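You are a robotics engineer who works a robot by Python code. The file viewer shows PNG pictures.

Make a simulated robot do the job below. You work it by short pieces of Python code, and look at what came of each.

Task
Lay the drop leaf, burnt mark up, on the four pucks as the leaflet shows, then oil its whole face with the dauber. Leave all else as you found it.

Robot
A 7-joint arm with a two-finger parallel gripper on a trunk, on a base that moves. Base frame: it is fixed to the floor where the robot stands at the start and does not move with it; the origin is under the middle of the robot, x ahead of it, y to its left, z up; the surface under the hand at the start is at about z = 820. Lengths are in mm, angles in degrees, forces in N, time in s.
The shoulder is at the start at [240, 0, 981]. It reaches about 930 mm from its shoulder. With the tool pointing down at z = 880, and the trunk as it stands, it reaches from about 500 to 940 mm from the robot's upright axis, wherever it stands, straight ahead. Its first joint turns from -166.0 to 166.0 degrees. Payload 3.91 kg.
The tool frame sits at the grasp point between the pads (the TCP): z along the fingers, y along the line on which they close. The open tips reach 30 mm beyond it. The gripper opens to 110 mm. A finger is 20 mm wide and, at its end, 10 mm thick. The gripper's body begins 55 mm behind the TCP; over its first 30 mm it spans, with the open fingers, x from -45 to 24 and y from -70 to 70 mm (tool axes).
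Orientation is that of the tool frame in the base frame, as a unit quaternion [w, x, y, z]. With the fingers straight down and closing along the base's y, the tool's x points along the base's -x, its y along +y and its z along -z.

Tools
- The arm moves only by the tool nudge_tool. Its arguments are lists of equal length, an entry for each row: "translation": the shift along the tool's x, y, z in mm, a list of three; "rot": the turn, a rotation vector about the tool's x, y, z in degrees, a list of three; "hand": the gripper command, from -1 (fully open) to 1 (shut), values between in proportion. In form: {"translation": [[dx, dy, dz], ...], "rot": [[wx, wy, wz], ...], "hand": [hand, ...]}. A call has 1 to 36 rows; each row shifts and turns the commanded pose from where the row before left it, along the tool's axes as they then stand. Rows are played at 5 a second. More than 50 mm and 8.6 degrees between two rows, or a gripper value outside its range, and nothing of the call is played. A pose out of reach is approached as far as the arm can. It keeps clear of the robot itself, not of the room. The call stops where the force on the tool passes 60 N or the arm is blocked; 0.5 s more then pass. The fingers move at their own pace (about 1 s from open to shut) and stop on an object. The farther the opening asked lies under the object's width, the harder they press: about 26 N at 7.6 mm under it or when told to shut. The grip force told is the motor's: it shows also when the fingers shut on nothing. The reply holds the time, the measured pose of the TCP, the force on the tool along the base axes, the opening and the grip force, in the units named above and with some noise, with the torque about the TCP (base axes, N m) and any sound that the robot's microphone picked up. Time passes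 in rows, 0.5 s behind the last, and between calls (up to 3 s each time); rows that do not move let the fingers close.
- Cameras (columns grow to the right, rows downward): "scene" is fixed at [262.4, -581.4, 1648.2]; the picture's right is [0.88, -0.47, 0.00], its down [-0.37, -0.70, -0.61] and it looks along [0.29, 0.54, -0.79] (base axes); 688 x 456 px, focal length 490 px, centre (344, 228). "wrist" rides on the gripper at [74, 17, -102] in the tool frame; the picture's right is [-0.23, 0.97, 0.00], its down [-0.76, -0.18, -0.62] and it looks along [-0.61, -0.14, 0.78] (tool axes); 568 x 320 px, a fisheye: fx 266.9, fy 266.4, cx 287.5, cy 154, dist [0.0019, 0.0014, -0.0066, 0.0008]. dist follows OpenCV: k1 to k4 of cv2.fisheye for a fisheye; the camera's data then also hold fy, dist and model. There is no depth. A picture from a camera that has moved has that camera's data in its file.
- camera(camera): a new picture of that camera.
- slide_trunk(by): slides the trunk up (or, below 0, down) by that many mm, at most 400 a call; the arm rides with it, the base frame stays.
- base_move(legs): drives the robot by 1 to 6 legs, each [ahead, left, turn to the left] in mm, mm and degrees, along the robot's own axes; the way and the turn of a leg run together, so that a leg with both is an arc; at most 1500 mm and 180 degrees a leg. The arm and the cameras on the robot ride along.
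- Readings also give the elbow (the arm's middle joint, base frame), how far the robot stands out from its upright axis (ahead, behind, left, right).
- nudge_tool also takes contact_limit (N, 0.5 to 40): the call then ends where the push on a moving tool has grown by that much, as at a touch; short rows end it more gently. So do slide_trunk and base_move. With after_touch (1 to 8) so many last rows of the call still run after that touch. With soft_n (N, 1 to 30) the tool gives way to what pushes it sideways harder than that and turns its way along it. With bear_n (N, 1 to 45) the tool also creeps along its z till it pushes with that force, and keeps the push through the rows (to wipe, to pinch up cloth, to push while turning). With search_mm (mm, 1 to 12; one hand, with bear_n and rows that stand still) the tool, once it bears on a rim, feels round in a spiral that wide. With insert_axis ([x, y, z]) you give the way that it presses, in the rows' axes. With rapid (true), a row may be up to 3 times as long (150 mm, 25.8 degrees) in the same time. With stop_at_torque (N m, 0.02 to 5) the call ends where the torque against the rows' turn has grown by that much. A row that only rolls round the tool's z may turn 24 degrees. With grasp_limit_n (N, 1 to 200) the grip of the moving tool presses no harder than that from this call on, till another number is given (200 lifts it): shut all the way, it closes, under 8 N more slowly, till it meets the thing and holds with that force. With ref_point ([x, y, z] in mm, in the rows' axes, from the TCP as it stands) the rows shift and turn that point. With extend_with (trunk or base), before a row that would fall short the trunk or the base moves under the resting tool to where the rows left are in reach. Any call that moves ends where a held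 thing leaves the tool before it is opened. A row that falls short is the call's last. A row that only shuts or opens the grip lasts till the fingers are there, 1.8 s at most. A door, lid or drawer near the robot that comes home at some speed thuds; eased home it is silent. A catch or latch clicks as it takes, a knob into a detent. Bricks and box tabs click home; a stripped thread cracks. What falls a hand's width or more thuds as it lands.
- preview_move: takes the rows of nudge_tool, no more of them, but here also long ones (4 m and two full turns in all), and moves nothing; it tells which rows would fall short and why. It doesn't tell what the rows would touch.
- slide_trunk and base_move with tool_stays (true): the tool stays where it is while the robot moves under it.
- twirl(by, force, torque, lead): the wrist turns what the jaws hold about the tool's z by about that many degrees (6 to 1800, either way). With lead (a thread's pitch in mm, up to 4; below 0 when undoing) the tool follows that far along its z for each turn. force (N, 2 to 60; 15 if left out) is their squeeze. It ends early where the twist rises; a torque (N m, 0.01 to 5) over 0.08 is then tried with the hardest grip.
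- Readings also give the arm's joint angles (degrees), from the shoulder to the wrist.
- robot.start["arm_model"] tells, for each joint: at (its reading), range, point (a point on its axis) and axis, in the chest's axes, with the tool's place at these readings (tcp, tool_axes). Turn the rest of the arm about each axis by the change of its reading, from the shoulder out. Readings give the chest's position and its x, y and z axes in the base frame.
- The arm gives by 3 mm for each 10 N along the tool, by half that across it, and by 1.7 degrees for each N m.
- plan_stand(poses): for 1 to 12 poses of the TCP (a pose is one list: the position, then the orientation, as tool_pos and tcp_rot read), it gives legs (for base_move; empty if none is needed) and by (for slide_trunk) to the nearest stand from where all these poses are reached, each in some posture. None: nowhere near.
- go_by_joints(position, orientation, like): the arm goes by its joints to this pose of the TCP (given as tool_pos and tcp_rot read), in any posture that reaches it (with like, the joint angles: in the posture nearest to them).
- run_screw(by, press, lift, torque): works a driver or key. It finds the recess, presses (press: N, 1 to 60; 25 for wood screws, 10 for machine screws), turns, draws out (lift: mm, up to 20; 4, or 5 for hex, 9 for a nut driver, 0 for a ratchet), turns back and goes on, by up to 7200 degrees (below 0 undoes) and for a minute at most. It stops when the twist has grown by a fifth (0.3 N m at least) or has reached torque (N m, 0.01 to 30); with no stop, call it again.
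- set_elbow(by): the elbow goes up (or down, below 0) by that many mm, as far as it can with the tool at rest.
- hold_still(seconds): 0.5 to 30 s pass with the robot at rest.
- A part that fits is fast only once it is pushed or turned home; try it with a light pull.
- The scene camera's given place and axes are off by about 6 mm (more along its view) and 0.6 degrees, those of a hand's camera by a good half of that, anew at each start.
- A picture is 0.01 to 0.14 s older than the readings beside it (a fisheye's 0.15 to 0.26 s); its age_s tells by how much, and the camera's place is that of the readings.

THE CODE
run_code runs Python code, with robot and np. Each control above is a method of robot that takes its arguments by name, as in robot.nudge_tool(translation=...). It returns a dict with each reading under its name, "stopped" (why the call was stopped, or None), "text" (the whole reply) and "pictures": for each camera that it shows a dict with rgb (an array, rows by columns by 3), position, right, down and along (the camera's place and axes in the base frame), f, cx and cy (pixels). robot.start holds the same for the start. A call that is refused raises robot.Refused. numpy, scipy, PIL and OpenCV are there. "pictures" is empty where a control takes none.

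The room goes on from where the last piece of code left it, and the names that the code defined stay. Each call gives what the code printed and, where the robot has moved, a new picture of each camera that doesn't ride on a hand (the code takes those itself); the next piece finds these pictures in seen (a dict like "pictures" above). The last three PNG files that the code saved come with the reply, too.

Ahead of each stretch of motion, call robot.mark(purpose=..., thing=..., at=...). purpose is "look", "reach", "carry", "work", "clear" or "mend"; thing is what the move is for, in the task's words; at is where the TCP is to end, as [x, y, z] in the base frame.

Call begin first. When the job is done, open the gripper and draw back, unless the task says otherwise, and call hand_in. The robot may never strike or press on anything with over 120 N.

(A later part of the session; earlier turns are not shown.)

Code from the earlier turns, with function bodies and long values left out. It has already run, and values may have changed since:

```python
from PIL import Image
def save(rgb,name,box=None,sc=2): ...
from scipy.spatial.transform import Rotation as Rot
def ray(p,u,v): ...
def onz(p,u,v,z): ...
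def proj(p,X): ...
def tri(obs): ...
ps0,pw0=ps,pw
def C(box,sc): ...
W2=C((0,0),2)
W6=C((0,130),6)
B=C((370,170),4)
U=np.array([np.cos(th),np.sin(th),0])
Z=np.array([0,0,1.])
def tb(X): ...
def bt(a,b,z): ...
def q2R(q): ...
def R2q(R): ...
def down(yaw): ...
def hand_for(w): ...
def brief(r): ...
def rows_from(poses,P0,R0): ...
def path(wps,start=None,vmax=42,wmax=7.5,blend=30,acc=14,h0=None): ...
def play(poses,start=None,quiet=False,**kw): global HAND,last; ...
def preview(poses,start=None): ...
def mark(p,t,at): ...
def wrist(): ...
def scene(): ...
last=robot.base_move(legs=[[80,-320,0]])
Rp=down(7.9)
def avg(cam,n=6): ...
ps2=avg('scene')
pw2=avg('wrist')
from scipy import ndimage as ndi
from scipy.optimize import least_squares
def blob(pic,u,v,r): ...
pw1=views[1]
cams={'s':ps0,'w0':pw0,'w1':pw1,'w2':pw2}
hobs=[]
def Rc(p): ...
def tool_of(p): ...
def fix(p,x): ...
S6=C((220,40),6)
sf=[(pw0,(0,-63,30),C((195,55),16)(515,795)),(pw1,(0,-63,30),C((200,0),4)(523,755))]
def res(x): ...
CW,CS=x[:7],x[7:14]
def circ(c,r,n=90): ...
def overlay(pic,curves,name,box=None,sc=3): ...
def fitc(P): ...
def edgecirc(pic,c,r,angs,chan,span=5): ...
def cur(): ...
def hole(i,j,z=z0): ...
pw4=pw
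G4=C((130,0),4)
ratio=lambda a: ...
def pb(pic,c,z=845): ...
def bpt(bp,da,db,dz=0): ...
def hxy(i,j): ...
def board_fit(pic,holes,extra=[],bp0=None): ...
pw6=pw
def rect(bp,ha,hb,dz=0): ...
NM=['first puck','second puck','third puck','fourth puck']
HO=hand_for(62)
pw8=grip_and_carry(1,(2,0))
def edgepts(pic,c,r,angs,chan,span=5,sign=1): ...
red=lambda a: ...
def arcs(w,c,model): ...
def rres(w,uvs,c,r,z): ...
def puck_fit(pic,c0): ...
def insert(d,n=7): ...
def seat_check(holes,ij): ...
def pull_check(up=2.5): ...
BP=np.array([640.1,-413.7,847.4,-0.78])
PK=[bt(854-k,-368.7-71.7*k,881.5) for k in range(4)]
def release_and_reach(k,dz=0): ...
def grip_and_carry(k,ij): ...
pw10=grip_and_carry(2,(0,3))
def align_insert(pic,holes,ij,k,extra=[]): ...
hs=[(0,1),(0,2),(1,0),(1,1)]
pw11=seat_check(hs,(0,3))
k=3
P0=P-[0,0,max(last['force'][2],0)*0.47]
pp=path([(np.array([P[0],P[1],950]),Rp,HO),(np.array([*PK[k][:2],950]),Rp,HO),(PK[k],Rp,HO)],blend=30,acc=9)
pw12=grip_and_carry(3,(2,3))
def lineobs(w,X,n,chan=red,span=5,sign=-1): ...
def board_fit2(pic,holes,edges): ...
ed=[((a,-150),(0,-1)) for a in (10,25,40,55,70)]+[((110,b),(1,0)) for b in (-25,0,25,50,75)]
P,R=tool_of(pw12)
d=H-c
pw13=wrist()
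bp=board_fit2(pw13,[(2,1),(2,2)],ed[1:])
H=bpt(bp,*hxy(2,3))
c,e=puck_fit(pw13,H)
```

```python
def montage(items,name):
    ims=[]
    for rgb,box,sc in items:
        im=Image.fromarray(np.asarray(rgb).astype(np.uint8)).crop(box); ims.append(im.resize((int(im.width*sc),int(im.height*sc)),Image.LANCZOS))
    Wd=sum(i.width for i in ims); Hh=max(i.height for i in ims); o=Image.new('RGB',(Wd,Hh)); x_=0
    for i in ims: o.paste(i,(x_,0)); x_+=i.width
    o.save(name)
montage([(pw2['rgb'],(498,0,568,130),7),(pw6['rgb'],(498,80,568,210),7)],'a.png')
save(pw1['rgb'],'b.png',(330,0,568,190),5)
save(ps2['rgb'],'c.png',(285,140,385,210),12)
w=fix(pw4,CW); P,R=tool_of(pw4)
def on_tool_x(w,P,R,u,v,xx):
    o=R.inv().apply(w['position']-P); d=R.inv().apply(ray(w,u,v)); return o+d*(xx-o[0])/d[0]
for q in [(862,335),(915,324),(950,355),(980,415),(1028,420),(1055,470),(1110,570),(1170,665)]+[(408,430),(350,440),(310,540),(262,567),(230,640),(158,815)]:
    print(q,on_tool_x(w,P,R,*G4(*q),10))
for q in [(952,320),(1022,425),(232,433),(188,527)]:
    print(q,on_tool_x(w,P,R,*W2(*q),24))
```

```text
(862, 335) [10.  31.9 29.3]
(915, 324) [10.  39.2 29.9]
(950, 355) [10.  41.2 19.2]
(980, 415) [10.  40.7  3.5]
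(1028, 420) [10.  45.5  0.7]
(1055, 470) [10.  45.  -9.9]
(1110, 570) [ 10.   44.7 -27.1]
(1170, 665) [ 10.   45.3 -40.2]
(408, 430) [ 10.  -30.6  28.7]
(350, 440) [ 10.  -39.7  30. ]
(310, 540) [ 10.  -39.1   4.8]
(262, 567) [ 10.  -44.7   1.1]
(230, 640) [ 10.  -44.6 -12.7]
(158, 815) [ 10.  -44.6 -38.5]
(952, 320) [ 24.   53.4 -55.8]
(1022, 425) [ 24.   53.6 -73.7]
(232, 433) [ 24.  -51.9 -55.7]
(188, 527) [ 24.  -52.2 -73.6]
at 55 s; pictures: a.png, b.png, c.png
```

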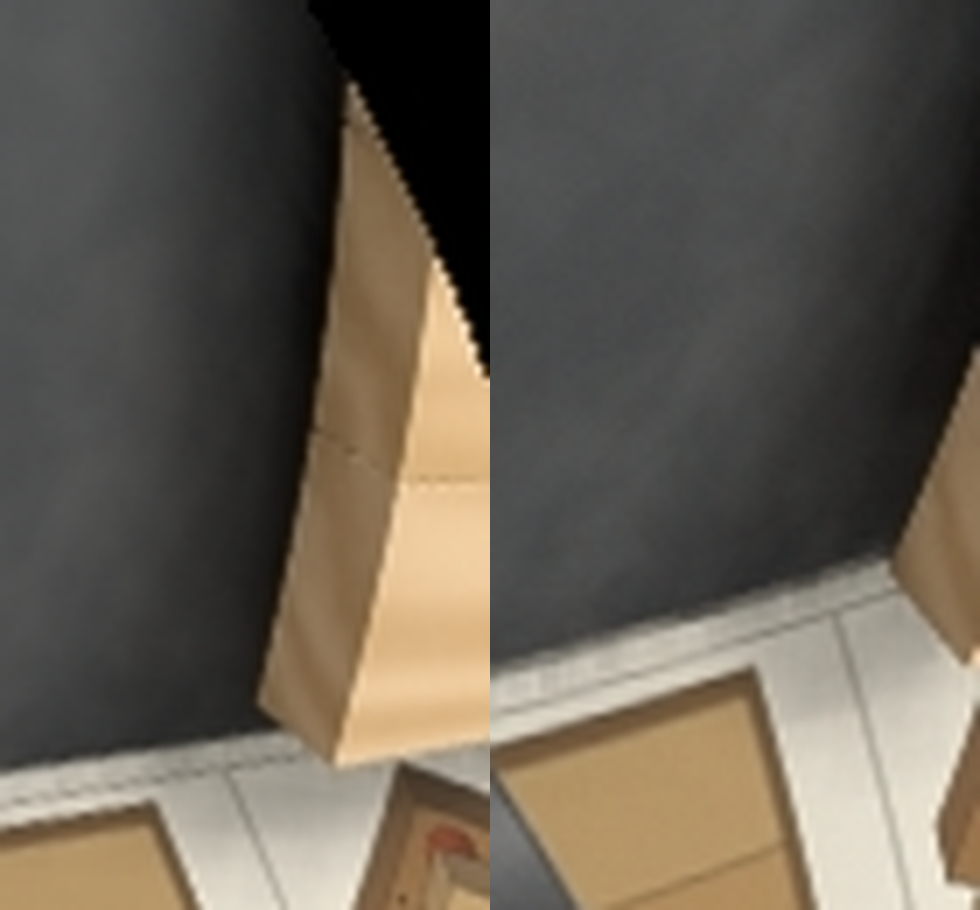

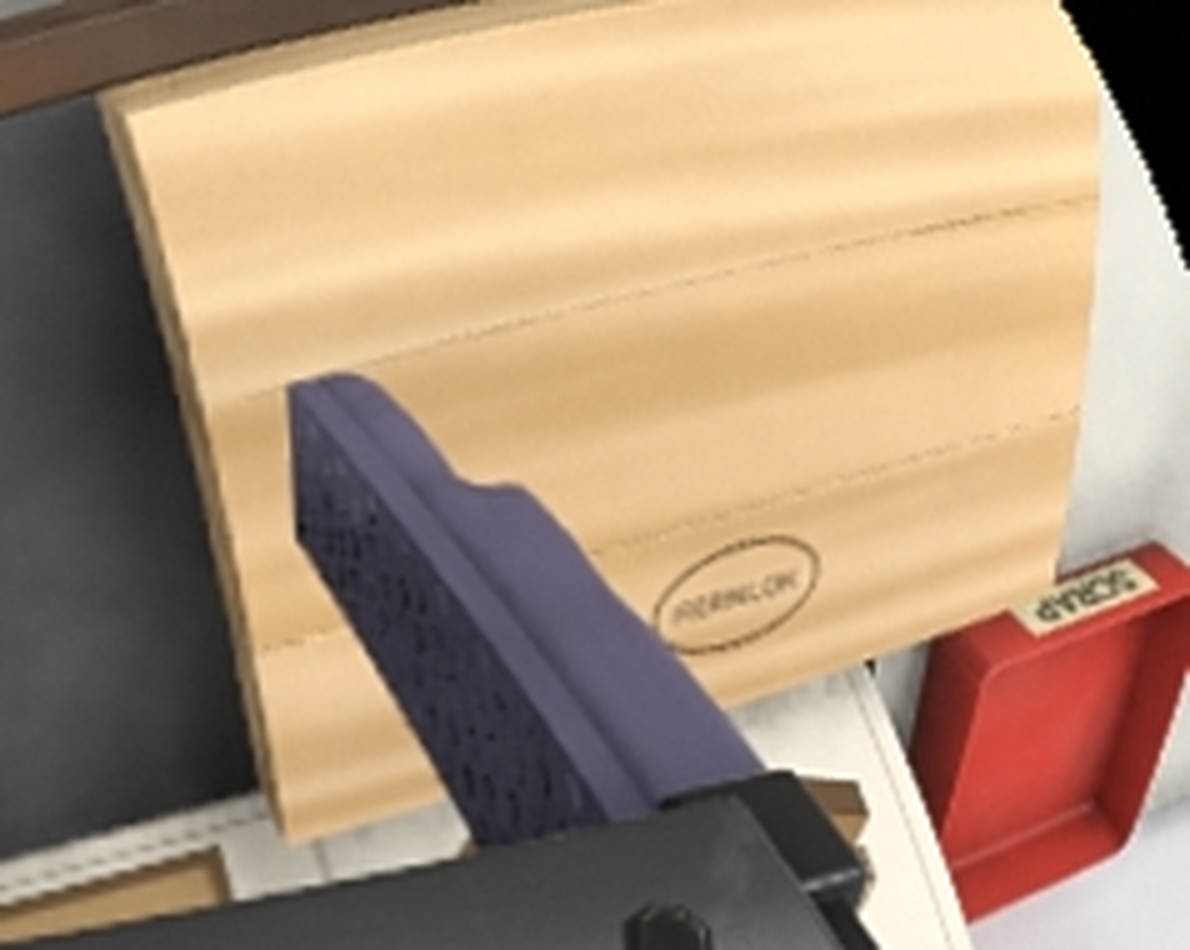

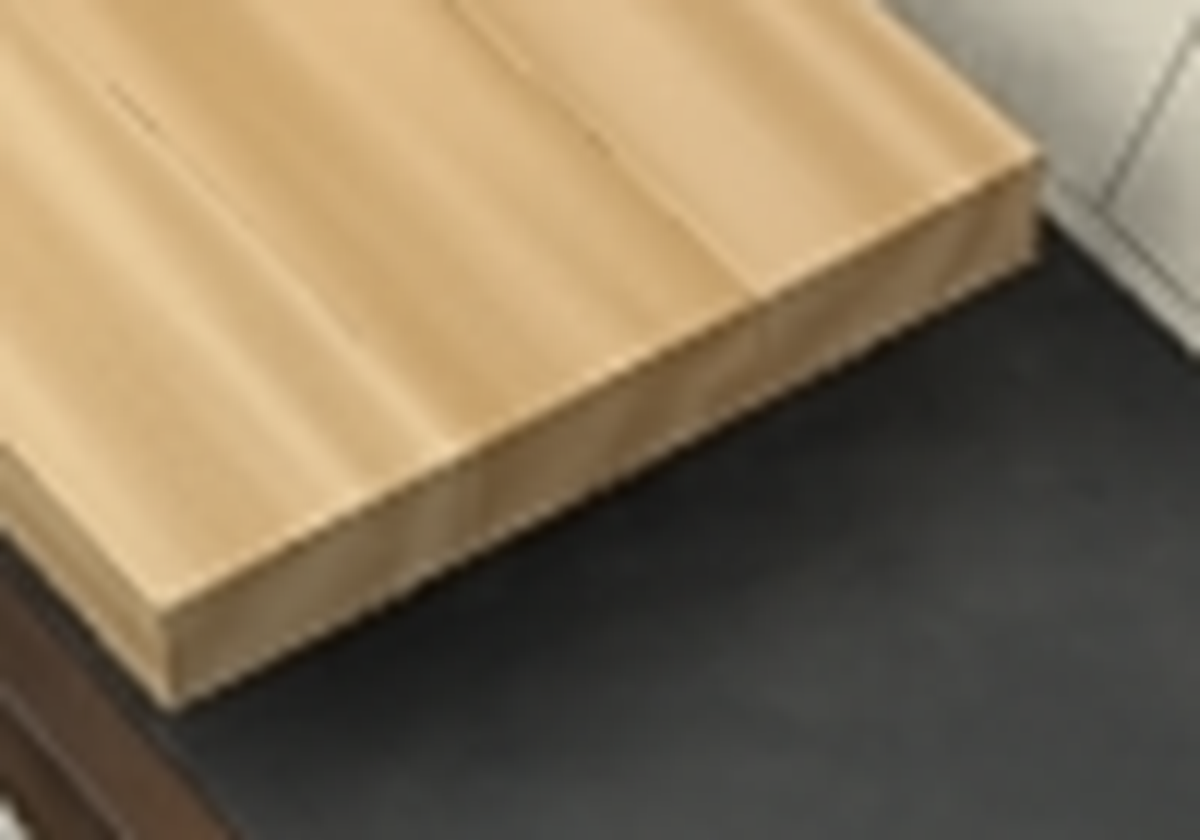

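```python
BP=np.array([639.8,-413.3,847.5,-0.78])
S12=C((285,140),12); W5=C((330,0),5); M1=C((498,0),7); M2=C((498-70,80),7)
cams.update(w6=pw6,w10=pw10,w11=pw11,w12=pw12,w13=pw13,w8=pw8)
D8=C((560,280),8)
pts={'lNL':[('s',S6(94,495)),('w0',C((220,10),7)(750,417))],
 'lNR':[('s',S12(166,610)),('w0',W6(765,106)),('w1',W5(130,113))],
 'lNRb':[('s',S12(174,716)),('w1',W5(97,93))],
 'lFR':[('s',S12(1044,151)),('w1',W5(287,846)),('w2',M1(334,768)),('w6',M2(968,666))],
 'lFRb':[('s',S12(1040,257)),('w2',M1(257,705)),('w6',M2(888,566))],
 'lFL':[('s',S6(506,313)),('w1',W5(1054,587))],
 'lf':[('s',B(261,182)),('w1',W2(529,379)),('w8',W2(888,183))],
 'tcorner_in':[('w2',W2(118,128)),('w6',W2(27,246)),('w10',W2(199,147)),('w11',W2(166,176))],
 'tcorner_out':[('w2',W2(108,108)),('w6',W2(16,227)),('w10',W2(182,114)),('w11',W2(150,143))],
 'tjoint':[('s',S6(129,648)),('w0',C((220,10),7)(535,318))],
 'd_padNL':[('s',D8(97,790)),('w12',W2(377,140)),('w13',W2(353,171))],
 'd_padFL':[('w12',W2(399,238)),('w13',W2(381,277)),('w8',W2(116,324))],
 'd_plNL':[('s',D8(124,760)),('w12',W2(364,157)),('w13',W2(337,193))],
 'd_plNR':[('s',D8(245,910)),('w12',W2(280,170)),('w13',W2(247,206))],
 'd_top':[('s',D8(392,666)),('w12',W2(264,318)),('w13',W2(224,387)),('w2',W2(232,380)),('w0',W6(294,755))]}
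names=list(pts)
def res(x):
    cs=x[:7]; X=x[7:].reshape(-1,3); cc={k:fix(p,cs if k=='s' else CW) for k,p in cams.items()}; r=[]
    for k,i,j,uv in hobs:
        if k=='s': r+=list((proj(cc[k],bpt(BP,*hxy(i,j)))-uv)/0.25)
    for n,Xn in zip(names,X):
        for k,uv in pts[n]: r+=list((proj(cc[k],Xn)-uv)/(0.5 if k=='s' else 1))
    for p,f,uv in sf:
        P,R=tool_of(p); r+=list((proj(cc['s'],P+R.apply(f))-uv)/1.0)
    r+=list(cs[:3]/[6,6,10])+list(cs[3:6]/0.6)+[cs[6]/0.4]
    return np.array(r)
sol=least_squares(res,np.concatenate([CS]+[tri([(fix(cams[k],CS if k=='s' else CW),*uv) for k,uv in pts[n]])[0] for n in names]),loss='soft_l1')
CS=sol.x[:7]; PT=dict(zip(names,sol.x[7:].reshape(-1,3))); print(CS,np.sqrt(np.mean(sol.fun**2)))
for n in names: print(n,tb(PT[n]))
sc0=fix(ps0,CS)
print('edge',[tb(onz(sc0,*C((225,120),8)(*q),822)) for q in [(130,218),(420,540),(780,950),(850,955)]])
print('dauber top',[tb(onz(sc0,*D8(*q),PT['d_top'][2])) for q in [(310,640),(392,594),(475,685),(390,738)]])
print('dauber plate',[tb(onz(sc0,*D8(*q),PT['d_plNL'][2])) for q in [(124,760),(245,910),(408,815)]],tb(onz(fix(pw13,CW),*W2(365,308),PT['d_plNL'][2])))
print('dauber pad',[tb(onz(sc0,*D8(*q),822)) for q in [(97,790),(215,938)]])
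```

```text
[ 5.9  3.2 -2.3  0.5  0.2  0.5 -0.1] 0.6089107414666389
lNL [524.5 290.8 872. ]
lNR [524.   11.4 872.7]
lNRb [523.8  10.8 845.4]
lFR [723.   10.2 873.1]
lFRb [725.4  13.6 841.9]
lFL [723.6 290.4 873.2]
lf [ 746.  -186.   820.5]
tcorner_in [ 519.7 -684.2  811. ]
tcorner_out [ 502.3 -683.8  811.7]
tjoint [515.  262.1 816.2]
d_padNL [ 686.9 -595.3  818.1]
d_padFL [ 728.5 -600.5  823.7]
d_plNL [ 687.4 -595.2  834.1]
d_plNR [ 680.6 -630.6  835.9]
d_top [ 705.8 -616.7  899.9]
edge [array([512.4, 258.7, 822. ]), array([513.2,  90.3, 822. ]), array([512.1, -91.7, 822. ]), array([ 525.9, -104. ,  822. ])]
dauber top [array([ 697.5, -603.8,  899.9]), array([ 719. , -607.6,  899.9]), array([ 715.8, -629. ,  899.9]), array([ 692.9, -625.6,  899.9])]
dauber plate [array([ 688. , -595.4,  834.1]), array([ 681.6, -630.7,  834.1]), array([ 726.3, -638.7,  834.1])] [ 733.9 -606.7  834.1]
dauber pad [array([ 685.3, -595.8,  822. ]), array([ 679. , -630.8,  822. ])]
at 55 s; pictures: none, as the robot has not moved
```

```python
AM=robot.start['arm_model']; q0=np.array(AM['at']); RG=np.array(AM['range']); AP=np.array(AM['point']); AX=np.array(AM['axis']); AX/=np.linalg.norm(AX,axis=1)[:,None]
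def fk(q,chest):
    R=np.eye(3); t=np.zeros(3); pts_=[]
    for i in range(7):
        pts_.append(R@AP[i]+t+chest)
        Ri=Rot.from_rotvec(AX[i]*np.radians(q[i]-q0[i])).as_matrix(); t=R@(AP[i]-Ri@AP[i])+t; R=R@Ri
    return R@np.array(AM['tcp'])+t+chest,R@np.array(AM['tool_axes']).T,pts_
print(fk(last['joint angles'],np.array(last['chest position']))[0],last['tool_pos'])
def ik(P,R,chest,qs,wc=0.0):
    mid=RG.mean(1); half=(RG[:,1]-RG[:,0])/2
    def f(q):
        p,M,_=fk(q,chest); return np.concatenate([p-P,200*Rot.from_matrix(R.as_matrix().T@M).as_rotvec(),0.02*(q-qs),wc*((q-mid)/half)**3])
    s_=least_squares(f,np.clip(qs,RG[:,0]+.1,RG[:,1]-.1),bounds=(RG[:,0],RG[:,1])); return s_.x,np.linalg.norm(s_.fun[:6])
def level(yup,yaw=0):
    z=Rot.from_euler('z',yaw,degrees=True).apply(U); y=Z*yup; return Rot.from_matrix(np.array([np.cross(y,z),y,z]).T)
def ps_(L): return robot.plan_stand(poses=[[float(x) for x in list(P)+R2q(R)] for P,R in L])['text']
for yup in (1,-1):
    Rl=level(yup)
    L=[(bt(450,151,859),Rl),(bt(555,151,859),Rl),(bt(540,151,930),Rl),(bt(540,-130,930),Rl),(bt(570,-413,930),Rl),(bt(570,-413,884),Rl),(bt(490,-413,884),Rl)]
    print(yup,ps_(L))
    print('  with oil',ps_(L+[(bt(706,-617,885),Rp),(bt(865,-260,900),Rp),(bt(550,-290,960),Rp),(bt(550,-540,960),Rp)]))
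    for sh in [(30,-130,981)]:
        chest=bt(*sh)-[100,0,0]; q=np.array(last['joint angles'],float)
        P,R=fk(q,chest)[:2]; R=Rot.from_matrix(R)
        for Pn,Rn in [(P+[0,0,80],R)]+L:
            for p_,r_,h_ in path([(Pn,Rn,0)],start=(P,R)): q,e=ik(p_,r_,chest,q,0.5)
            P,R=Pn,Rn; print('   ',tb(P),q,round(e,1),tb(fk(q,chest)[2][3]))
```

```text
[ 771.3 -416.8  882.2] [771.9, -417.1, 882.3]
1 legs: [[0.0, 0.0, 90.0]]
by: 100.0
  with oil legs: None
by: None
    [ 462.5 -293.8  962.5] [  67.4  105.3  -73.9  103.9  -70.9  101.6 -147.6] 0.0 [ 150.2 -454.8 1085.6]
    [450. 151. 859.] [ -10.6  113.2 -126.7  128.9 -157.8  115.    48.1] 0.0 [ 367.6  -85.8 1103.2]
    [555. 151. 859.] [  -5.1  112.5 -127.8  115.7 -164.    98.8   43.2] 0.0 [ 371.8 -118.7 1098.9]
    [540. 151. 930.] [   1.3  116.2 -116.   120.6 -161.    99.3   34.8] 0.0 [ 360.6 -151.6 1126.3]
    [ 540. -130.  930.] [  51.7  124.  -104.5  140.2 -164.    74.9   32.4] 45.3 [ 213.2 -374.2 1175. ]
    [ 570. -413.  930.] [ -15.1   41.2   59.5  116.  -144.1   81.3 -140.4] 0.0 [ 282.4 -129.   721.8]
    [ 570. -413.  884.] [ -13.9   32.    56.9  114.4 -137.4   73.7 -140.2] 0.0 [ 239.  -137.9  685.8]
    [ 490. -413.  884.] [  -9.4   21.3   56.   125.4 -128.9   76.6 -133.6] 0.0 [ 180.  -155.4  652.8]
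-1 legs: [[-150.0, 450.0, 0.0], [0.0, 0.0, -30.0]]
by: 100.0
  with oil legs: None
by: None
    [ 462.5 -293.8  962.5] [  67.4  105.3  -73.9  103.9  -70.9  101.6 -147.6] 0.0 [ 150.2 -454.8 1085.6]
    [450. 151. 859.] [ -12.7  115.6 -129.1  128.9 -155.   113.8 -128.8] 0.0 [ 360.8  -74.9 1116.7]
    [555. 151. 859.] [  -7.2  114.9 -130.6  115.7 -161.6   97.9 -133.8] 0.0 [ 366.4 -107.  1112. ]
    [540. 151. 930.] [  -0.7  119.8 -119.2  120.6 -158.1   97.9 -141.4] 0.0 [ 352.4 -139.5 1144.8]
    [ 540. -130.  930.] [  51.7  124.  -104.5  140.2 -164.    74.9 -147.7] 45.3 [ 213.  -374.3 1175. ]
    [ 570. -413.  930.] [  88.   106.8  -97.8  115.9 -164.    18.3 -172. ] 60.2 [  29.5 -477.8 1080.5]
    [ 570. -413.  884.] [  86.   105.3 -101.8  115.  -164.    18.9 -172. ] 74.2 [  40.6 -480.7 1068.9]
    [ 490. -413.  884.] [  99.3  106.2  -99.3  126.7 -164.    18.  -172. ] 79.7 [ -39.6 -472.  1076.1]
at 55 s; pictures: scene
```

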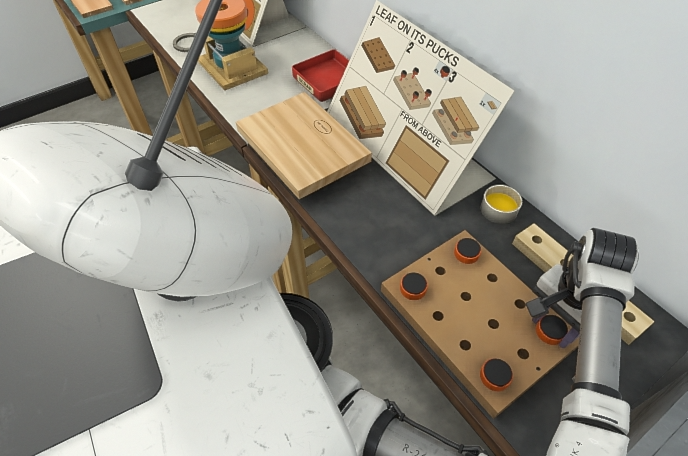

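```python
P_,R_=cur(); base0=np.array([83.2,-311.8,0])
def emu(basexy,head,L,dz=0,show=False,pre=None):
    Rh=Rot.from_euler('z',-head,degrees=True); nb=np.array([basexy[0],basexy[1],0])
    poses=[(P_+[0,0,90],R_,0)]+(pre or [])+[(base0+Rh.apply(P-nb)-[0,0,dz],Rh*R,0) for P,R in L]
    r=robot.preview_move(**rows_from(poses,P_,R_))
    if show: print({k:v for k,v in r.items() if k!='pictures'})
    return r['text']
first=True
for yup in (1,-1):
    Rl=level(yup)
    L=[(bt(440,100,960),Rl),(bt(450,151,859),Rl),(bt(555,151,859),Rl),(bt(540,151,915),Rl),(bt(550,-130,915),Rl),(bt(570,-413,915),Rl),(bt(570,-413,884),Rl),(bt(490,-413,884),Rl)]
    for sh in [(30,-130),(-50,-130),(-50,0),(-100,-50),(-150,-100),(0,100),(-100,50)]:
        nb=bt(*sh,0)-[240,0,0]
        print(yup,sh,emu(nb,0,L,show=first)[:330]); first=False
```

```text
{'stopped': None, 'text': 'would fall short: row 2, 3, 4, 6, 7, 8, 9 (row 2: joint 4 at its end (1 is at the shoulder); short by 153.0 mm and 47.0 degrees; another posture of the arm reaches the last pose; with extend_with the robot looks for a place from which the rows are in reach)', 'would fall short': 'row 2, 3, 4, 6, 7, 8, 9 (row 2: joint 4 at its end (1 is at the shoulder); short by 153.0 mm and 47.0 degrees; another posture of the arm reaches the last pose; with extend_with the robot looks for a place from which the rows are in reach)'}
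1 (30, -130) would fall short: row 2, 3, 4, 6, 7, 8, 9 (row 2: joint 4 at its end (1 is at the shoulder); short by 153.0 mm and 47.0 degrees; another posture of the arm reaches the last pose; with extend_with the robot looks for a place from which the rows are in reach)
1 (-50, -130) would fall short: row 6, 7, 8, 9 (row 6: joint 2, 5 at its end (1 is at the shoulder); short by 187.0 mm and 2.0 degrees; another posture of the arm reaches the last pose; with extend_with the robot looks for a place from which the rows are in reach)
1 (-50, 0) would fall short: row 2, 3, 4, 5, 6, 7 (row 2: joint 5 at its end (1 is at the shoulder); short by 41.0 mm and 18.0 degrees; another posture of the arm reaches the last pose; with extend_with the robot looks for a place from which the rows are in reach)
1 (-100, -50) would fall short: row 2, 3, 4, 5, 6, 7, 8, 9 (row 2: joint 5 at its end (1 is at the shoulder); short by 53.0 mm and 19.0 degrees; another posture of the arm reaches the last pose; with extend_with the robot looks for a place from which the rows are in reach)
1 (-150, -100) would fall short: row 2, 6, 7, 8, 9 (row 2: joint 2, 5 at its end (1 is at the shoulder); short by 22.0 mm and 6.0 degrees; another posture of the arm reaches the last pose; with extend_with the robot looks for a place from which the rows are in reach)
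1 (0, 100) would fall short: row 2, 3, 4, 5, 6 (row 2: joint 4 at its end (1 is at the shoulder); short by 41.0 mm and 30.0 degrees; another posture of the arm reaches the last pose; with extend_with the robot looks for a place from which the rows are in reach)
1 (-100, 50) would fall short: row 2, 3, 4, 5, 6 (row 2: joint 5 at its end (1 is at the shoulder); short by 32.0 mm and 16.0 degrees; another posture of the arm reaches the last pose; with extend_with the robot looks for a place from which the rows are in reach)
-1 (30, -130) would fall short: row 6, 7, 8, 9 (row 6: joint 2, 5 at its end (1 is at the shoulder); short by 187.0 mm and 1.0 degrees; another posture of the arm reaches the last pose; with extend_with the robot looks for a place from which the rows are in reach)
-1 (-50, -130) would fall short: row 6, 7, 8, 9 (row 6: joint 2, 5 at its end (1 is at the shoulder); short by 187.0 mm and 2.0 degrees; another posture of the arm reaches the last pose; with extend_with the robot looks for a place from which the rows are in reach)
-1 (-50, 0) would fall short: row 2, 3, 4, 5, 6, 7, 8, 9 (row 2: joint 2, 5 at its end (1 is at the shoulder); short by 13.0 mm and 6.0 degrees; another posture of the arm reaches the last pose; with extend_with the robot looks for a place from which the rows are in reach)
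-1 (-100, -50) would fall short: row 2, 3, 6, 7, 8, 9 (row 2: joint 2, 5 at its end (1 is at the shoulder); short by 7.0 mm and 3.0 degrees; another posture of the arm reaches the last pose; with extend_with the robot looks for a place from which the rows are in reach)
-1 (-150, -100) would fall short: row 6, 7, 8, 9 (row 6: joint 2, 5 at its end (1 is at the shoulder); short by 213.0 mm and 1.0 degrees; another posture of the arm reaches the last pose; with extend_with the robot looks for a place from which the rows are in reach)
-1 (0, 100) would fall short: row 2, 3, 4, 5, 6, 7, 8, 9 (row 2: joint 4 at its end (1 is at the shoulder); short by 53.0 mm and 38.0 degrees; another posture of the arm reaches the last pose; with extend_with the robot looks for a place from which the rows are in reach)
-1 (-100, 50) would fall short: row 2, 3, 4, 5, 6, 7, 8, 9 (row 2: joint 2, 5 at its end (1 is at the shoulder); short by 23.0 mm and 12.0 degrees; another posture of the arm reaches the last pose; with extend_with the robot looks for a place from which the rows are in reach)
at 55 s; pictures: scene
```

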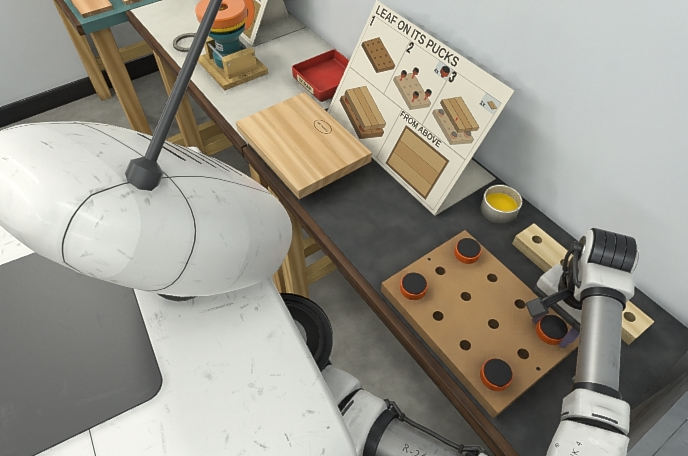

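```python
chest=np.array(last['chest position'])+[-250,-30,0]
Rl=level(1)
q=np.array(last['joint angles'],float)
qa,e=ik(P_+[-250,-30,80],R_,chest,q); print(qa,e)
for tgt in [(430,120,880),(440,151,870),(420,60,900),(420,-100,930)]:
    for seed in ([-20,85,-90,85,5,-100,-100],[-20,100,-100,85,5,-100,-130],[-20,70,-70,85,5,-100,-100]):
        qb,e=ik(bt(*tgt),Rl,chest,np.array(seed,float)); print(tgt,qb,round(e,2))
        print('    ',[tb(fk(qa+(qb-qa)*t,chest)[0]+30*fk(qa+(qb-qa)*t,chest)[1][:,2]).round().astype(int).tolist() for t in np.linspace(0,1,11)])
```

```text
[  67.3  105.   -73.4  104.   -71.2  102.  -147.4] 0.0016135184293453054
(430, 120, 880) [ -29.7  100.1 -114.3   98.8   19.3 -114.2 -152.1] 0.01
     [[455, -514, 933], [514, -365, 921], [543, -220, 936], [555, -95, 967], [563, 4, 998], [571, 76, 1015], [578, 126, 1009], [576, 154, 982], [558, 161, 941], [519, 148, 903], [460, 120, 880]]
(430, 120, 880) [ -29.    98.5 -112.7   98.8   17.1 -114.7 -153.9] 0.0
     [[455, -514, 933], [515, -366, 922], [545, -221, 938], [557, -96, 970], [565, 2, 1002], [573, 74, 1020], [580, 123, 1016], [578, 151, 988], [560, 159, 947], [520, 147, 906], [460, 120, 880]]
(430, 120, 880) [ -28.6   97.5 -111.7   98.8   15.6 -115.  -155.1] 0.01
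     [[455, -514, 933], [515, -366, 922], [546, -222, 938], [558, -97, 971], [566, 1, 1005], [575, 72, 1024], [582, 121, 1020], [580, 149, 992], [561, 158, 950], [521, 147, 908], [460, 120, 880]]
(440, 151, 870) [ -33.4   97.3 -114.1   90.8   17.5 -111.  -154.2] 0.01
     [[455, -514, 933], [518, -367, 921], [551, -222, 936], [568, -96, 967], [580, 5, 997], [591, 81, 1013], [599, 135, 1006], [596, 168, 978], [576, 181, 937], [534, 174, 896], [470, 151, 870]]
(440, 151, 870) [ -32.9   96.2 -112.8   90.8   15.8 -111.4 -155.4] 0.0
     [[455, -514, 933], [518, -367, 922], [553, -223, 938], [570, -97, 969], [582, 4, 1000], [593, 79, 1017], [601, 132, 1011], [598, 166, 983], [577, 179, 941], [534, 173, 899], [470, 151, 870]]
(440, 151, 870) [ -31.1   91.5 -107.8   90.8    8.9 -112.4 -160.7] 0.01
     [[455, -514, 933], [521, -369, 923], [557, -225, 942], [576, -101, 977], [587, -2, 1012], [598, 71, 1033], [605, 124, 1030], [602, 158, 1002], [581, 173, 957], [537, 171, 908], [470, 151, 870]]
(420, 60, 900) [ -25.4  111.2 -119.2  112.1   29.6 -115.  -142.1] 0.01
     [[455, -514, 933], [505, -362, 919], [523, -216, 931], [525, -92, 958], [525, 4, 984], [530, 73, 997], [536, 116, 990], [537, 134, 963], [525, 127, 930], [497, 100, 904], [450, 60, 900]]
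(420, 60, 900) [ -25.4  111.2 -119.2  112.1   29.6 -115.  -142.1] 0.01
     [[455, -514, 933], [505, -362, 919], [523, -216, 931], [525, -92, 958], [525, 4, 984], [530, 73, 997], [536, 116, 990], [537, 134, 963], [525, 127, 930], [497, 100, 904], [450, 60, 900]]
(420, 60, 900) [ -25.4  111.2 -119.2  112.1   29.6 -115.  -142.1] 0.02
     [[455, -514, 933], [505, -362, 919], [523, -216, 931], [525, -92, 958], [525, 4, 984], [530, 73, 997], [536, 116, 990], [537, 134, 963], [525, 127, 930], [497, 100, 904], [450, 60, 900]]
(420, -100, 930) [  -1.5  121.6 -115.5  138.7   27.7 -115.  -135.5] 0.01
     [[455, -514, 933], [491, -372, 919], [497, -236, 927], [488, -124, 949], [479, -41, 974], [478, 12, 989], [485, 37, 986], [492, 35, 967], [492, 7, 942], [479, -42, 925], [450, -100, 930]]
(420, -100, 930) [  -1.5  121.6 -115.5  138.7   27.7 -115.  -135.5] 0.01
     [[455, -514, 933], [491, -372, 919], [497, -236, 927], [488, -124, 949], [479, -41, 974], [478, 12, 989], [485, 37, 986], [492, 35, 967], [492, 7, 942], [479, -42, 925], [450, -100, 930]]
(420, -100, 930) [  -1.5  121.6 -115.5  138.7   27.7 -115.  -135.5] 0.01
     [[455, -514, 933], [491, -372, 919], [497, -236, 927], [488, -124, 949], [479, -41, 974], [478, 12, 989], [485, 37, 986], [492, 35, 967], [492, 7, 942], [479, -42, 925], [450, -100, 930]]
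at 55 s; pictures: none, as the robot has not moved
```

```python
P,R=cur(); P0=P-[0,0,max(last['force'][2],0)*0.47]
mark('clear',NM[3],P+[0,0,95])
HL=hand_for(58)
play([(P,R,HL),(P,R,HL)]+path([(P+[0,0,95],Rp,HL)],start=(P,R),h0=HL),start=(P0,R))
pw14=wrist()
mark('reach','drop leaf',bt(555,151,859))
last=robot.base_move(legs=[[-280,-10,0]]); brief(last); print(last['robot x, y, heading'])
chest=np.array(last['chest position']); qa=np.array(last['joint angles'],float)
Tj=bt(435,140,915); Rj=level(1,4)
qb,e=ik(Tj,Rj,chest,np.array([-20,90,-95,85,5,-100,-130.])); print(qb,e)
print([tb(fk(qa+(qb-qa)*t,chest)[0]+30*fk(qa+(qb-qa)*t,chest)[1][:,2]).round().astype(int).tolist() for t in np.linspace(0,1,15)])
pw15=wrist(); save(pw15['rgb'],'a.png')
```

```text
t 56.7 pos [ 771.3 -414.8  980.8] tb [ 707.  -516.9  980.8] F [-0.4, 0.0, -0.4] T [0.03, -0.02, 0.0] open 58.0 ff 0.1 stop None
   q [67.2, 105.8, -71.9, 102.7, -69.9, 103.1, -147.3] elbow [484.8, -615.6, 1087.2] rot [0.003, -0.067, 0.998, 0.003]
   # joints allow a turn about the tool's z of: [110.0, -20.0]
t 59.5 pos [ 742.5 -416.4  979.7] tb [ 678.2 -514.5  979.7] F [-0.1, 0.1, 0.6] T [0.02, -0.02, 0.0] open 58.0 ff 0.1 stop stopped in leg 1: the robot was blocked (the scanner: something stands in the base's way); the commanded pose is now the measured one
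   q [67.2, 105.8, -71.9, 102.7, -69.9, 103.0, -147.3] elbow [456.8, -618.7, 1088.2] rot [0.003, -0.067, 0.998, 0.003]
   # stops so far: 1
   # stopped in leg 1: the robot was blocked (the scanner: something stands in the base's way); the commanded pose is now the measured one
[52.4, -311.8, 0.1]
[ -64.4  124.  -135.3  106.7   64.3 -115.  -125.7] 12.658037518975982
[[677, -514, 949], [715, -382, 933], [724, -250, 932], [714, -129, 941], [696, -23, 955], [676, 67, 966], [659, 141, 969], [643, 199, 960], [628, 241, 941], [612, 264, 916], [594, 268, 890], [572, 255, 871], [546, 227, 866], [512, 190, 877], [469, 150, 906]]
at 60 s; pictures: scene, a.png
```

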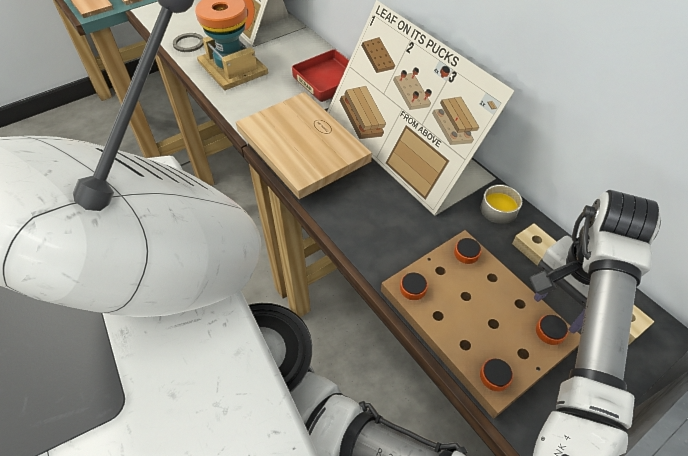

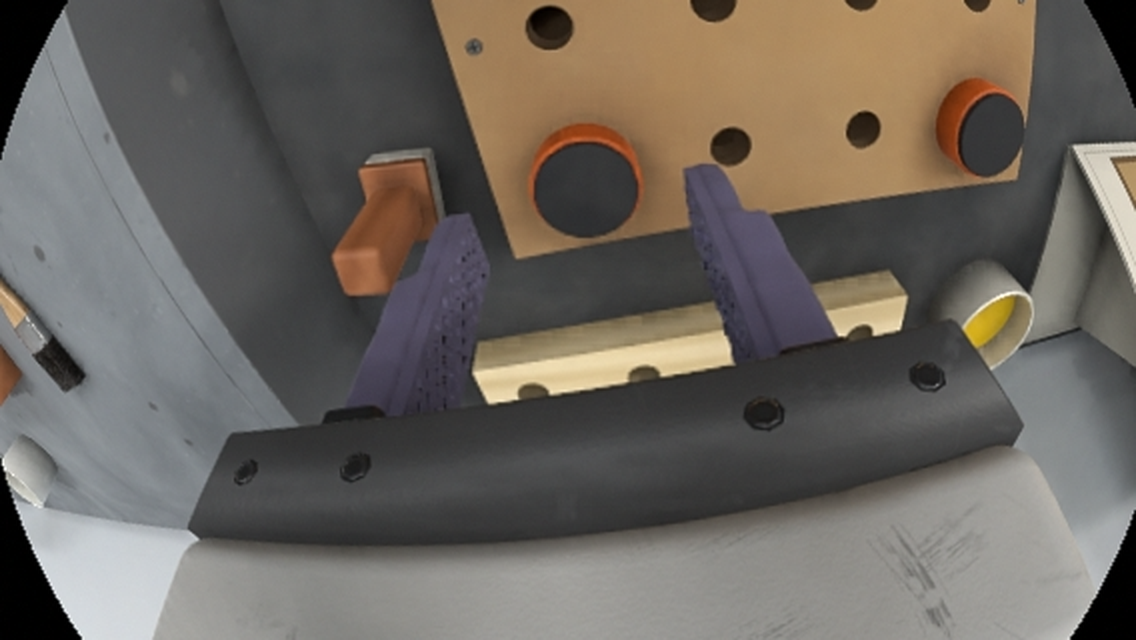

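```python
import time
def probe(sa,sb):
    S_=bt(sa,sb,0); L=[]
    for az in (-100,-50,0,50,100):
        d=Rot.from_euler('z',az,degrees=True).apply(U); L.append((S_+600*d+[0,0,880],down(7.9+az)))
    r=robot.plan_stand(poses=[[float(x) for x in list(P)+R2q(R)] for P,R in L]); return r['text'].replace('\n',' ')
t0=time.time()
for s_ in [(240,-330),(600,-330),(0,-330),(0,-130),(0,100),(0,400),(-200,100),(240,600),(240,-900)]:
    print(s_,probe(*s_),round(time.time()-t0,1))
```

```text
(240, -330) legs: [] by: 100.0 0.3
(600, -330) legs: [[300.0, 75.0, 0.0]] by: 100.0 0.5
(0, -330) legs: None by: None 0.7
(0, -130) legs: None by: None 1.0
(0, 100) legs: [[-150.0, 450.0, 0.0]] by: 100.0 1.2
(0, 400) legs: [[-225.0, 675.0, 0.0]] by: 100.0 1.5
(-200, 100) legs: None by: None 1.8
(240, 600) legs: [[-75.0, 975.0, 0.0]] by: 100.0 2.1
(240, -900) legs: [[75.0, -525.0, 0.0]] by: 100.0 2.4
at 60 s; pictures: scene
```

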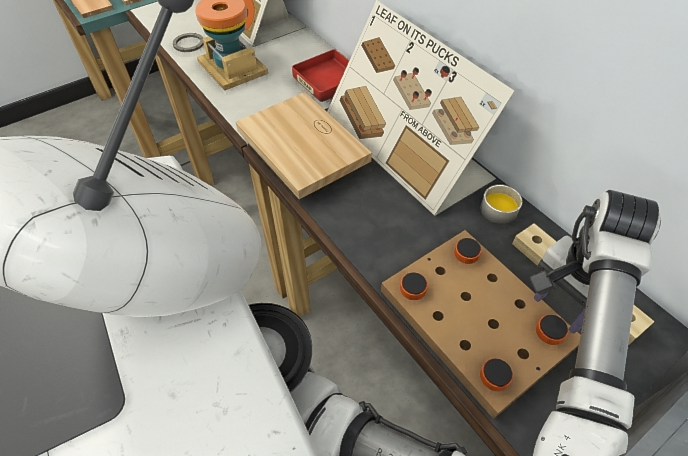

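```python
bx,by_=52.4,-311.8
def probe2(dx,dy,rad=660):
    S_=np.array([bx+dx+240,by_+dy,0]); L=[]
    for az in (-110,0,110):
        d=Rot.from_euler('z',az,degrees=True).apply([1,0,0]); L.append((S_+rad*d+[0,0,880],down(az)))
    r=robot.plan_stand(poses=[[float(x) for x in list(P)+R2q(R)] for P,R in L]); return r['legs']
for rad in (620,650,680,700): print(rad,probe2(75,75,rad),probe2(0,300,rad))
for dy in range(-675,901,150):
    print(int(by_+dy),[ (int(bx+dx),'ok' if (l is not None and (len(l)==0 and dx==0 and dy==0 or len(l)>0 and abs(l[0][0]-dx)<1 and abs(l[0][1]-dy)<1)) else ('-' if l is None else l)) for dx in range(-375,151,75) for l in [probe2(dx,dy,680)]])
```

```text
620 [[75.0, 75.0, 0.0]] [[0.0, 300.0, 0.0]]
650 [[150.0, 75.0, 0.0]] [[75.0, 300.0, 0.0]]
680 [[75.0, 75.0, 0.0]] [[0.0, 300.0, 0.0]]
700 None None
-986 [(-322, '-'), (-247, 'ok'), (-172, 'ok'), (-97, 'ok'), (-22, 'ok'), (52, 'ok'), (127, 'ok'), (202, 'ok')]
-836 [(-322, '-'), (-247, 'ok'), (-172, 'ok'), (-97, 'ok'), (-22, 'ok'), (52, 'ok'), (127, 'ok'), (202, '-')]
-686 [(-322, '-'), (-247, '-'), (-172, '-'), (-97, 'ok'), (-22, 'ok'), (52, 'ok'), (127, 'ok'), (202, '-')]
-536 [(-322, '-'), (-247, '-'), (-172, '-'), (-97, '-'), (-22, '-'), (52, 'ok'), (127, 'ok'), (202, '-')]
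-386 [(-322, '-'), (-247, '-'), (-172, '-'), (-97, '-'), (-22, '-'), (52, 'ok'), (127, 'ok'), (202, 'ok')]
-236 [(-322, '-'), (-247, '-'), (-172, '-'), (-97, '-'), (-22, '-'), (52, '-'), (127, 'ok'), (202, 'ok')]
-86 [(-322, '-'), (-247, '-'), (-172, '-'), (-97, '-'), (-22, '-'), (52, 'ok'), (127, 'ok'), (202, 'ok')]
63 [(-322, '-'), (-247, '-'), (-172, '-'), (-97, '-'), (-22, 'ok'), (52, 'ok'), (127, 'ok'), (202, 'ok')]
213 [(-322, '-'), (-247, '-'), (-172, 'ok'), (-97, 'ok'), (-22, 'ok'), (52, 'ok'), (127, 'ok'), (202, '-')]
363 [(-322, '-'), (-247, '-'), (-172, 'ok'), (-97, 'ok'), (-22, 'ok'), (52, 'ok'), (127, 'ok'), (202, '-')]
513 [(-322, '-'), (-247, '-'), (-172, 'ok'), (-97, 'ok'), (-22, 'ok'), (52, 'ok'), (127, 'ok'), (202, '-')]
at 60 s; pictures: scene
```

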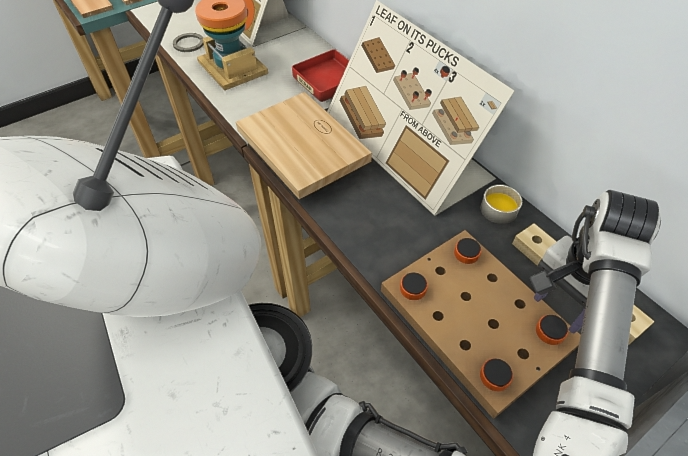

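```python
TA=np.array(AM['tool_axes']).T
def rod(a,t):
    K=np.array([[0,-a[2],a[1]],[a[2],0,-a[0]],[-a[1],a[0],0]]); return np.eye(3)+np.sin(t)*K+(1-np.cos(t))*K@K
def fkj(q):
    R=np.eye(3); t=np.zeros(3); Pp=[];Ax=[]
    for i in range(7):
        Pp.append(R@AP[i]+t); Ax.append(R@AX[i]); Ri=rod(AX[i],np.radians(q[i]-q0[i])); t=R@(AP[i]-Ri@AP[i])+t; R=R@Ri
    p=R@np.array(AM['tcp'])+t; Pp=np.array(Pp); Ax=np.array(Ax)
    return p,R@TA,Pp,np.vstack([np.cross(Ax,p-Pp).T,200*Ax.T])
def ikn(P,M,q,n=30):
    q=np.array(q,float)
    for _ in range(n):
        p,R,Pp,J=fkj(q); e=np.concatenate([P-p,200*Rot.from_matrix(M@R.T).as_rotvec()])
        if np.linalg.norm(e)<0.2: break
        dq=np.degrees(J.T@np.linalg.solve(J@J.T+100*np.eye(6),e)); dq*=min(1,15/np.abs(dq).max()); q=np.clip(q+dq,RG[:,0],RG[:,1])
    return q,np.linalg.norm(e),Pp
def frame(x_,y_,h,dz):
    Rh=Rot.from_euler('z',h,degrees=True); return np.array([x_,y_,981.5+dz])+Rh.apply([139,0,0]),Rh
WP=[(435,151,915),(480,151,859),(555,151,859),(540,151,915),(570,-413,915),(570,-413,884),(490,-413,884)]
LP=[bt(*WP[0])]
for a_,b_ in zip(WP,WP[1:]):
    n=int(np.linalg.norm(np.subtract(a_,b_))/45)+1; LP+=[bt(*(np.array(a_)+(np.subtract(b_,a_))*t)) for t in np.arange(1,n+1)/n]
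def evalstand(st,yup,seed):
    c,Rh=frame(*st); M=(Rh.inv()*level(yup)).as_matrix(); q=seed; Q=[];E=[];Wr=[]
    for P in LP:
        q,e,Pp=ikn(Rh.inv().apply(P-c),M,q,40 if not Q else 12)
        if e>1: return None
        Q.append(q); E.append(c+Rh.apply(Pp[3])); Wr.append(c+Rh.apply(Pp[5]))
    Q=np.array(Q);E=np.array(E);Wr=np.array(Wr)
    marg=np.minimum(Q-RG[:,0],RG[:,1]-Q).min(); step=np.abs(np.diff(Q,axis=0)).max()
    return dict(marg=round(marg),step=round(step),j6=round(np.abs(Q[:,5]).min()),ea=round((E@U).max()),er=round(np.hypot(*(E[:,:2]-st[:2]).T).min()),wr=round(np.hypot(*(Wr[:,:2]-st[:2]).T).min()),ez=(round(E[:,2].min()),round(E[:,2].max())),q0=Q[0].round().tolist(),q1=Q[-1].round().tolist())
rng=np.random.default_rng(0); t0=time.time()
for st in [(-80,160,-45,0),(-80,160,-45,100),(-60,130,-60,0),(-60,130,-60,100),(0,50,-70,0),(60,-312,90,0),(60,-312,90,100),(60,-312,80,100)]:
    out=[]
    for k in range(40):
        seed=rng.uniform(RG[:,0]*0.6,RG[:,1]*0.6); seed[3]=110; yup=1 if k%2 else -1
        o=evalstand(st,yup,seed)
        if o and o['er']>280 and (o['ea']<440 or o['ez'][0]>980): out.append((o['marg']-0.5*o['step'],yup,o))
    out.sort(key=lambda t:-t[0]); print(st,len(out),round(time.time()-t0))
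    for o in out[:4]: print('   ',o[1],o[2])
```

```text
(-80, 160, -45, 0) 0 0
(-80, 160, -45, 100) 1 1
    1 {'marg': 0, 'step': 7, 'j6': 0, 'ea': 116, 'er': 290, 'wr': 288, 'ez': (723, 944), 'q0': [36.0, 24.0, -147.0, 146.0, -62.0, -73.0, 144.0], 'q1': [70.0, 67.0, -104.0, 108.0, 0.0, 12.0, 153.0]}
(-60, 130, -60, 0) 1 1
    -1 {'marg': 6, 'step': 10, 'j6': 27, 'ea': 256, 'er': 325, 'wr': 272, 'ez': (640, 754), 'q0': [-50.0, 24.0, -77.0, 141.0, -51.0, -90.0, -50.0], 'q1': [48.0, 44.0, -79.0, 121.0, 71.0, -30.0, -107.0]}
(-60, 130, -60, 100) 1 2
    -1 {'marg': 0, 'step': 15, 'j6': 1, 'ea': 181, 'er': 338, 'wr': 272, 'ez': (739, 926), 'q0': [-16.0, 20.0, -114.0, 135.0, 120.0, 79.0, 145.0], 'q1': [51.0, 62.0, -104.0, 114.0, 161.0, -1.0, 168.0]}
(0, 50, -70, 0) 4 3
    -1 {'marg': 5, 'step': 10, 'j6': 26, 'ea': 321, 'er': 347, 'wr': 245, 'ez': (672, 759), 'q0': [-80.0, 40.0, -73.0, 127.0, -50.0, -104.0, -39.0], 'q1': [42.0, 51.0, -94.0, 136.0, 34.0, -26.0, -68.0]}
    1 {'marg': 5, 'step': 10, 'j6': 52, 'ea': 277, 'er': 283, 'wr': 245, 'ez': (627, 699), 'q0': [-88.0, 29.0, -60.0, 127.0, -57.0, -94.0, 134.0], 'q1': [-1.0, 6.0, -33.0, 136.0, 53.0, -61.0, 62.0]}
    1 {'marg': 5, 'step': 10, 'j6': 49, 'ea': 286, 'er': 296, 'wr': 245, 'ez': (628, 705), 'q0': [-86.0, 31.0, -63.0, 127.0, -56.0, -96.0, 135.0], 'q1': [9.0, 7.0, -44.0, 136.0, 53.0, -60.0, 64.0]}
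    -1 {'marg': 5, 'step': 11, 'j6': 42, 'ea': 301, 'er': 319, 'wr': 245, 'ez': (641, 717), 'q0': [-83.0, 35.0, -68.0, 127.0, -53.0, -100.0, -43.0], 'q1': [36.0, 18.0, -75.0, 136.0, 52.0, -51.0, -108.0]}
(60, -312, 90, 0) 9 3
    1 {'marg': 5, 'step': 9, 'j6': 18, 'ea': 355, 'er': 398, 'wr': 285, 'ez': (756, 873), 'q0': [-44.0, 73.0, 98.0, 142.0, -10.0, -18.0, 28.0], 'q1': [74.0, 51.0, 83.0, 120.0, 38.0, -102.0, 24.0]}
    1 {'marg': 5, 'step': 10, 'j6': 49, 'ea': 294, 'er': 286, 'wr': 285, 'ez': (623, 718), 'q0': [-7.0, 8.0, 38.0, 142.0, -57.0, -67.0, 113.0], 'q1': [83.0, 31.0, 64.0, 120.0, 51.0, -88.0, 39.0]}
    -1 {'marg': 5, 'step': 10, 'j6': 20, 'ea': 327, 'er': 357, 'wr': 285, 'ez': (691, 823), 'q0': [-45.0, 64.0, 95.0, 142.0, -30.0, -21.0, -127.0], 'q1': [77.0, 41.0, 76.0, 120.0, 45.0, -95.0, -148.0]}
    1 {'marg': 5, 'step': 10, 'j6': 49, 'ea': 293, 'er': 286, 'wr': 285, 'ez': (623, 717), 'q0': [-6.0, 8.0, 37.0, 142.0, -57.0, -67.0, 113.0], 'q1': [83.0, 31.0, 64.0, 120.0, 52.0, -87.0, 39.0]}
(60, -312, 90, 100) 0 4
(60, -312, 80, 100) 1 5
    -1 {'marg': 6, 'step': 15, 'j6': 4, 'ea': 279, 'er': 299, 'wr': 285, 'ez': (740, 931), 'q0': [-66.0, 68.0, 116.0, 138.0, -152.0, 5.0, 6.0], 'q1': [55.0, 18.0, 86.0, 119.0, -116.0, 80.0, 29.0]}
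at 60 s; pictures: none, as the robot has not moved
```

```python
qa=np.array(last['joint angles'],float)
for st in [(-120,230,-60,0),(-140,230,-60,0),(-140,240,-70,0)]:
    print(st); c,Rh=frame(*st)
    for yup in (1,-1):
      for seed in ([-15,85,-95,130,10,-100,-150],[-15,60,-80,130,-20,-100,-150],[-15,100,-105,130,20,-100,-130]):
        seed=np.array(seed,float)
        if yup<0: seed[6]+=180
        o=evalstand(st,yup,seed); print('  ',yup,o)
        if o and st[0]==-140 and st[2]==-60:
            qb=np.array(o['q0']); print('      ',[tb(c+Rh.apply(fkj(qa+(qb-qa)*t)[0]+30*fkj(qa+(qb-qa)*t)[1][:,2])).round().astype(int).tolist() for t in np.linspace(0,1,11)])
```

```text
(-120, 230, -60, 0)
   1 None
   1 None
   1 None
   -1 None
   -1 None
   -1 None
(-140, 230, -60, 0)
   1 {'marg': 2, 'step': 13, 'j6': 1, 'ea': 284, 'er': 549, 'wr': 350, 'ez': (827, 1068), 'q0': [-26.0, 99.0, -108.0, 145.0, -5.0, -102.0, -162.0], 'q1': [35.0, 64.0, -79.0, 94.0, -66.0, 18.0, -139.0]}
       [[58, -430, 950], [213, -388, 928], [344, -305, 927], [439, -203, 944], [499, -102, 969], [532, -15, 993], [546, 51, 1005], [547, 99, 1000], [533, 132, 977], [505, 150, 943], [462, 154, 909]]
   1 {'marg': 0, 'step': 9, 'j6': 1, 'ea': 273, 'er': 563, 'wr': 350, 'ez': (865, 1011), 'q0': [-23.0, 90.0, -104.0, 145.0, -10.0, -101.0, -172.0], 'q1': [36.0, 71.0, -86.0, 94.0, -43.0, 12.0, -155.0]}
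       [[58, -430, 950], [212, -390, 927], [342, -310, 928], [438, -210, 948], [498, -111, 977], [530, -27, 1006], [543, 38, 1023], [544, 85, 1020], [533, 118, 997], [506, 140, 959], [464, 151, 916]]
   1 {'marg': 2, 'step': 14, 'j6': 29, 'ea': 295, 'er': 539, 'wr': 350, 'ez': (1049, 1156), 'q0': [-32.0, 116.0, -115.0, 145.0, 4.0, -102.0, -144.0], 'q1': [26.0, 107.0, -123.0, 94.0, -90.0, -34.0, -75.0]}
       [[58, -430, 950], [215, -384, 929], [346, -296, 926], [440, -190, 937], [500, -85, 954], [533, 4, 970], [548, 72, 976], [547, 119, 969], [533, 146, 951], [505, 156, 930], [465, 150, 918]]
   -1 {'marg': 2, 'step': 13, 'j6': 1, 'ea': 284, 'er': 549, 'wr': 350, 'ez': (827, 1068), 'q0': [-26.0, 99.0, -108.0, 145.0, -5.0, -102.0, 18.0], 'q1': [35.0, 64.0, -79.0, 94.0, -66.0, 18.0, 41.0]}
       [[58, -430, 950], [213, -388, 928], [344, -305, 927], [439, -203, 944], [499, -102, 969], [532, -15, 993], [546, 51, 1005], [547, 99, 1000], [533, 132, 977], [505, 150, 943], [462, 154, 909]]
   -1 {'marg': 2, 'step': 9, 'j6': 1, 'ea': 257, 'er': 569, 'wr': 350, 'ez': (885, 949), 'q0': [-20.0, 78.0, -101.0, 145.0, -16.0, -98.0, -4.0], 'q1': [36.0, 74.0, -90.0, 94.0, -23.0, 10.0, 8.0]}
       [[58, -430, 950], [209, -393, 924], [339, -315, 924], [434, -218, 945], [494, -121, 978], [525, -40, 1010], [539, 23, 1030], [540, 68, 1029], [530, 103, 1006], [506, 130, 964], [464, 149, 912]]
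   -1 {'marg': 2, 'step': 14, 'j6': 29, 'ea': 294, 'er': 539, 'wr': 350, 'ez': (1049, 1156), 'q0': [-32.0, 116.0, -115.0, 145.0, 4.0, -102.0, 36.0], 'q1': [26.0, 107.0, -123.0, 94.0, -91.0, -34.0, 105.0]}
       [[58, -430, 950], [215, -384, 929], [346, -296, 926], [440, -190, 937], [500, -85, 954], [533, 4, 970], [548, 72, 976], [547, 119, 968], [533, 146, 950], [505, 156, 930], [465, 150, 917]]
(-140, 240, -70, 0)
   1 {'marg': 8, 'step': 12, 'j6': 2, 'ea': 251, 'er': 555, 'wr': 352, 'ez': (845, 1052), 'q0': [-35.0, 99.0, -107.0, 139.0, -5.0, -96.0, -162.0], 'q1': [19.0, 67.0, -80.0, 89.0, -60.0, 14.0, -142.0]}
   1 {'marg': 0, 'step': 9, 'j6': 1, 'ea': 241, 'er': 559, 'wr': 352, 'ez': (872, 1000), 'q0': [-33.0, 89.0, -103.0, 139.0, -9.0, -95.0, -172.0], 'q1': [19.0, 72.0, -86.0, 89.0, -40.0, 10.0, -158.0]}
   1 {'marg': 6, 'step': 19, 'j6': 22, 'ea': 261, 'er': 524, 'wr': 352, 'ez': (1018, 1136), 'q0': [-42.0, 115.0, -115.0, 139.0, 3.0, -96.0, -146.0], 'q1': [14.0, 101.0, -116.0, 89.0, -96.0, -27.0, -74.0]}
   -1 {'marg': 8, 'step': 12, 'j6': 2, 'ea': 251, 'er': 555, 'wr': 352, 'ez': (845, 1053), 'q0': [-35.0, 99.0, -106.0, 139.0, -5.0, -96.0, 18.0], 'q1': [19.0, 67.0, -80.0, 89.0, -60.0, 14.0, 38.0]}
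   -1 {'marg': 8, 'step': 9, 'j6': 1, 'ea': 228, 'er': 554, 'wr': 352, 'ez': (887, 945), 'q0': [-31.0, 79.0, -99.0, 139.0, -14.0, -92.0, -3.0], 'q1': [20.0, 75.0, -89.0, 89.0, -22.0, 9.0, 7.0]}
   -1 {'marg': 6, 'step': 19, 'j6': 22, 'ea': 261, 'er': 524, 'wr': 352, 'ez': (1018, 1136), 'q0': [-42.0, 115.0, -115.0, 139.0, 3.0, -96.0, 34.0], 'q1': [14.0, 101.0, -116.0, 89.0, -96.0, -27.0, 106.0]}
at 60 s; pictures: none, as the robot has not moved
```

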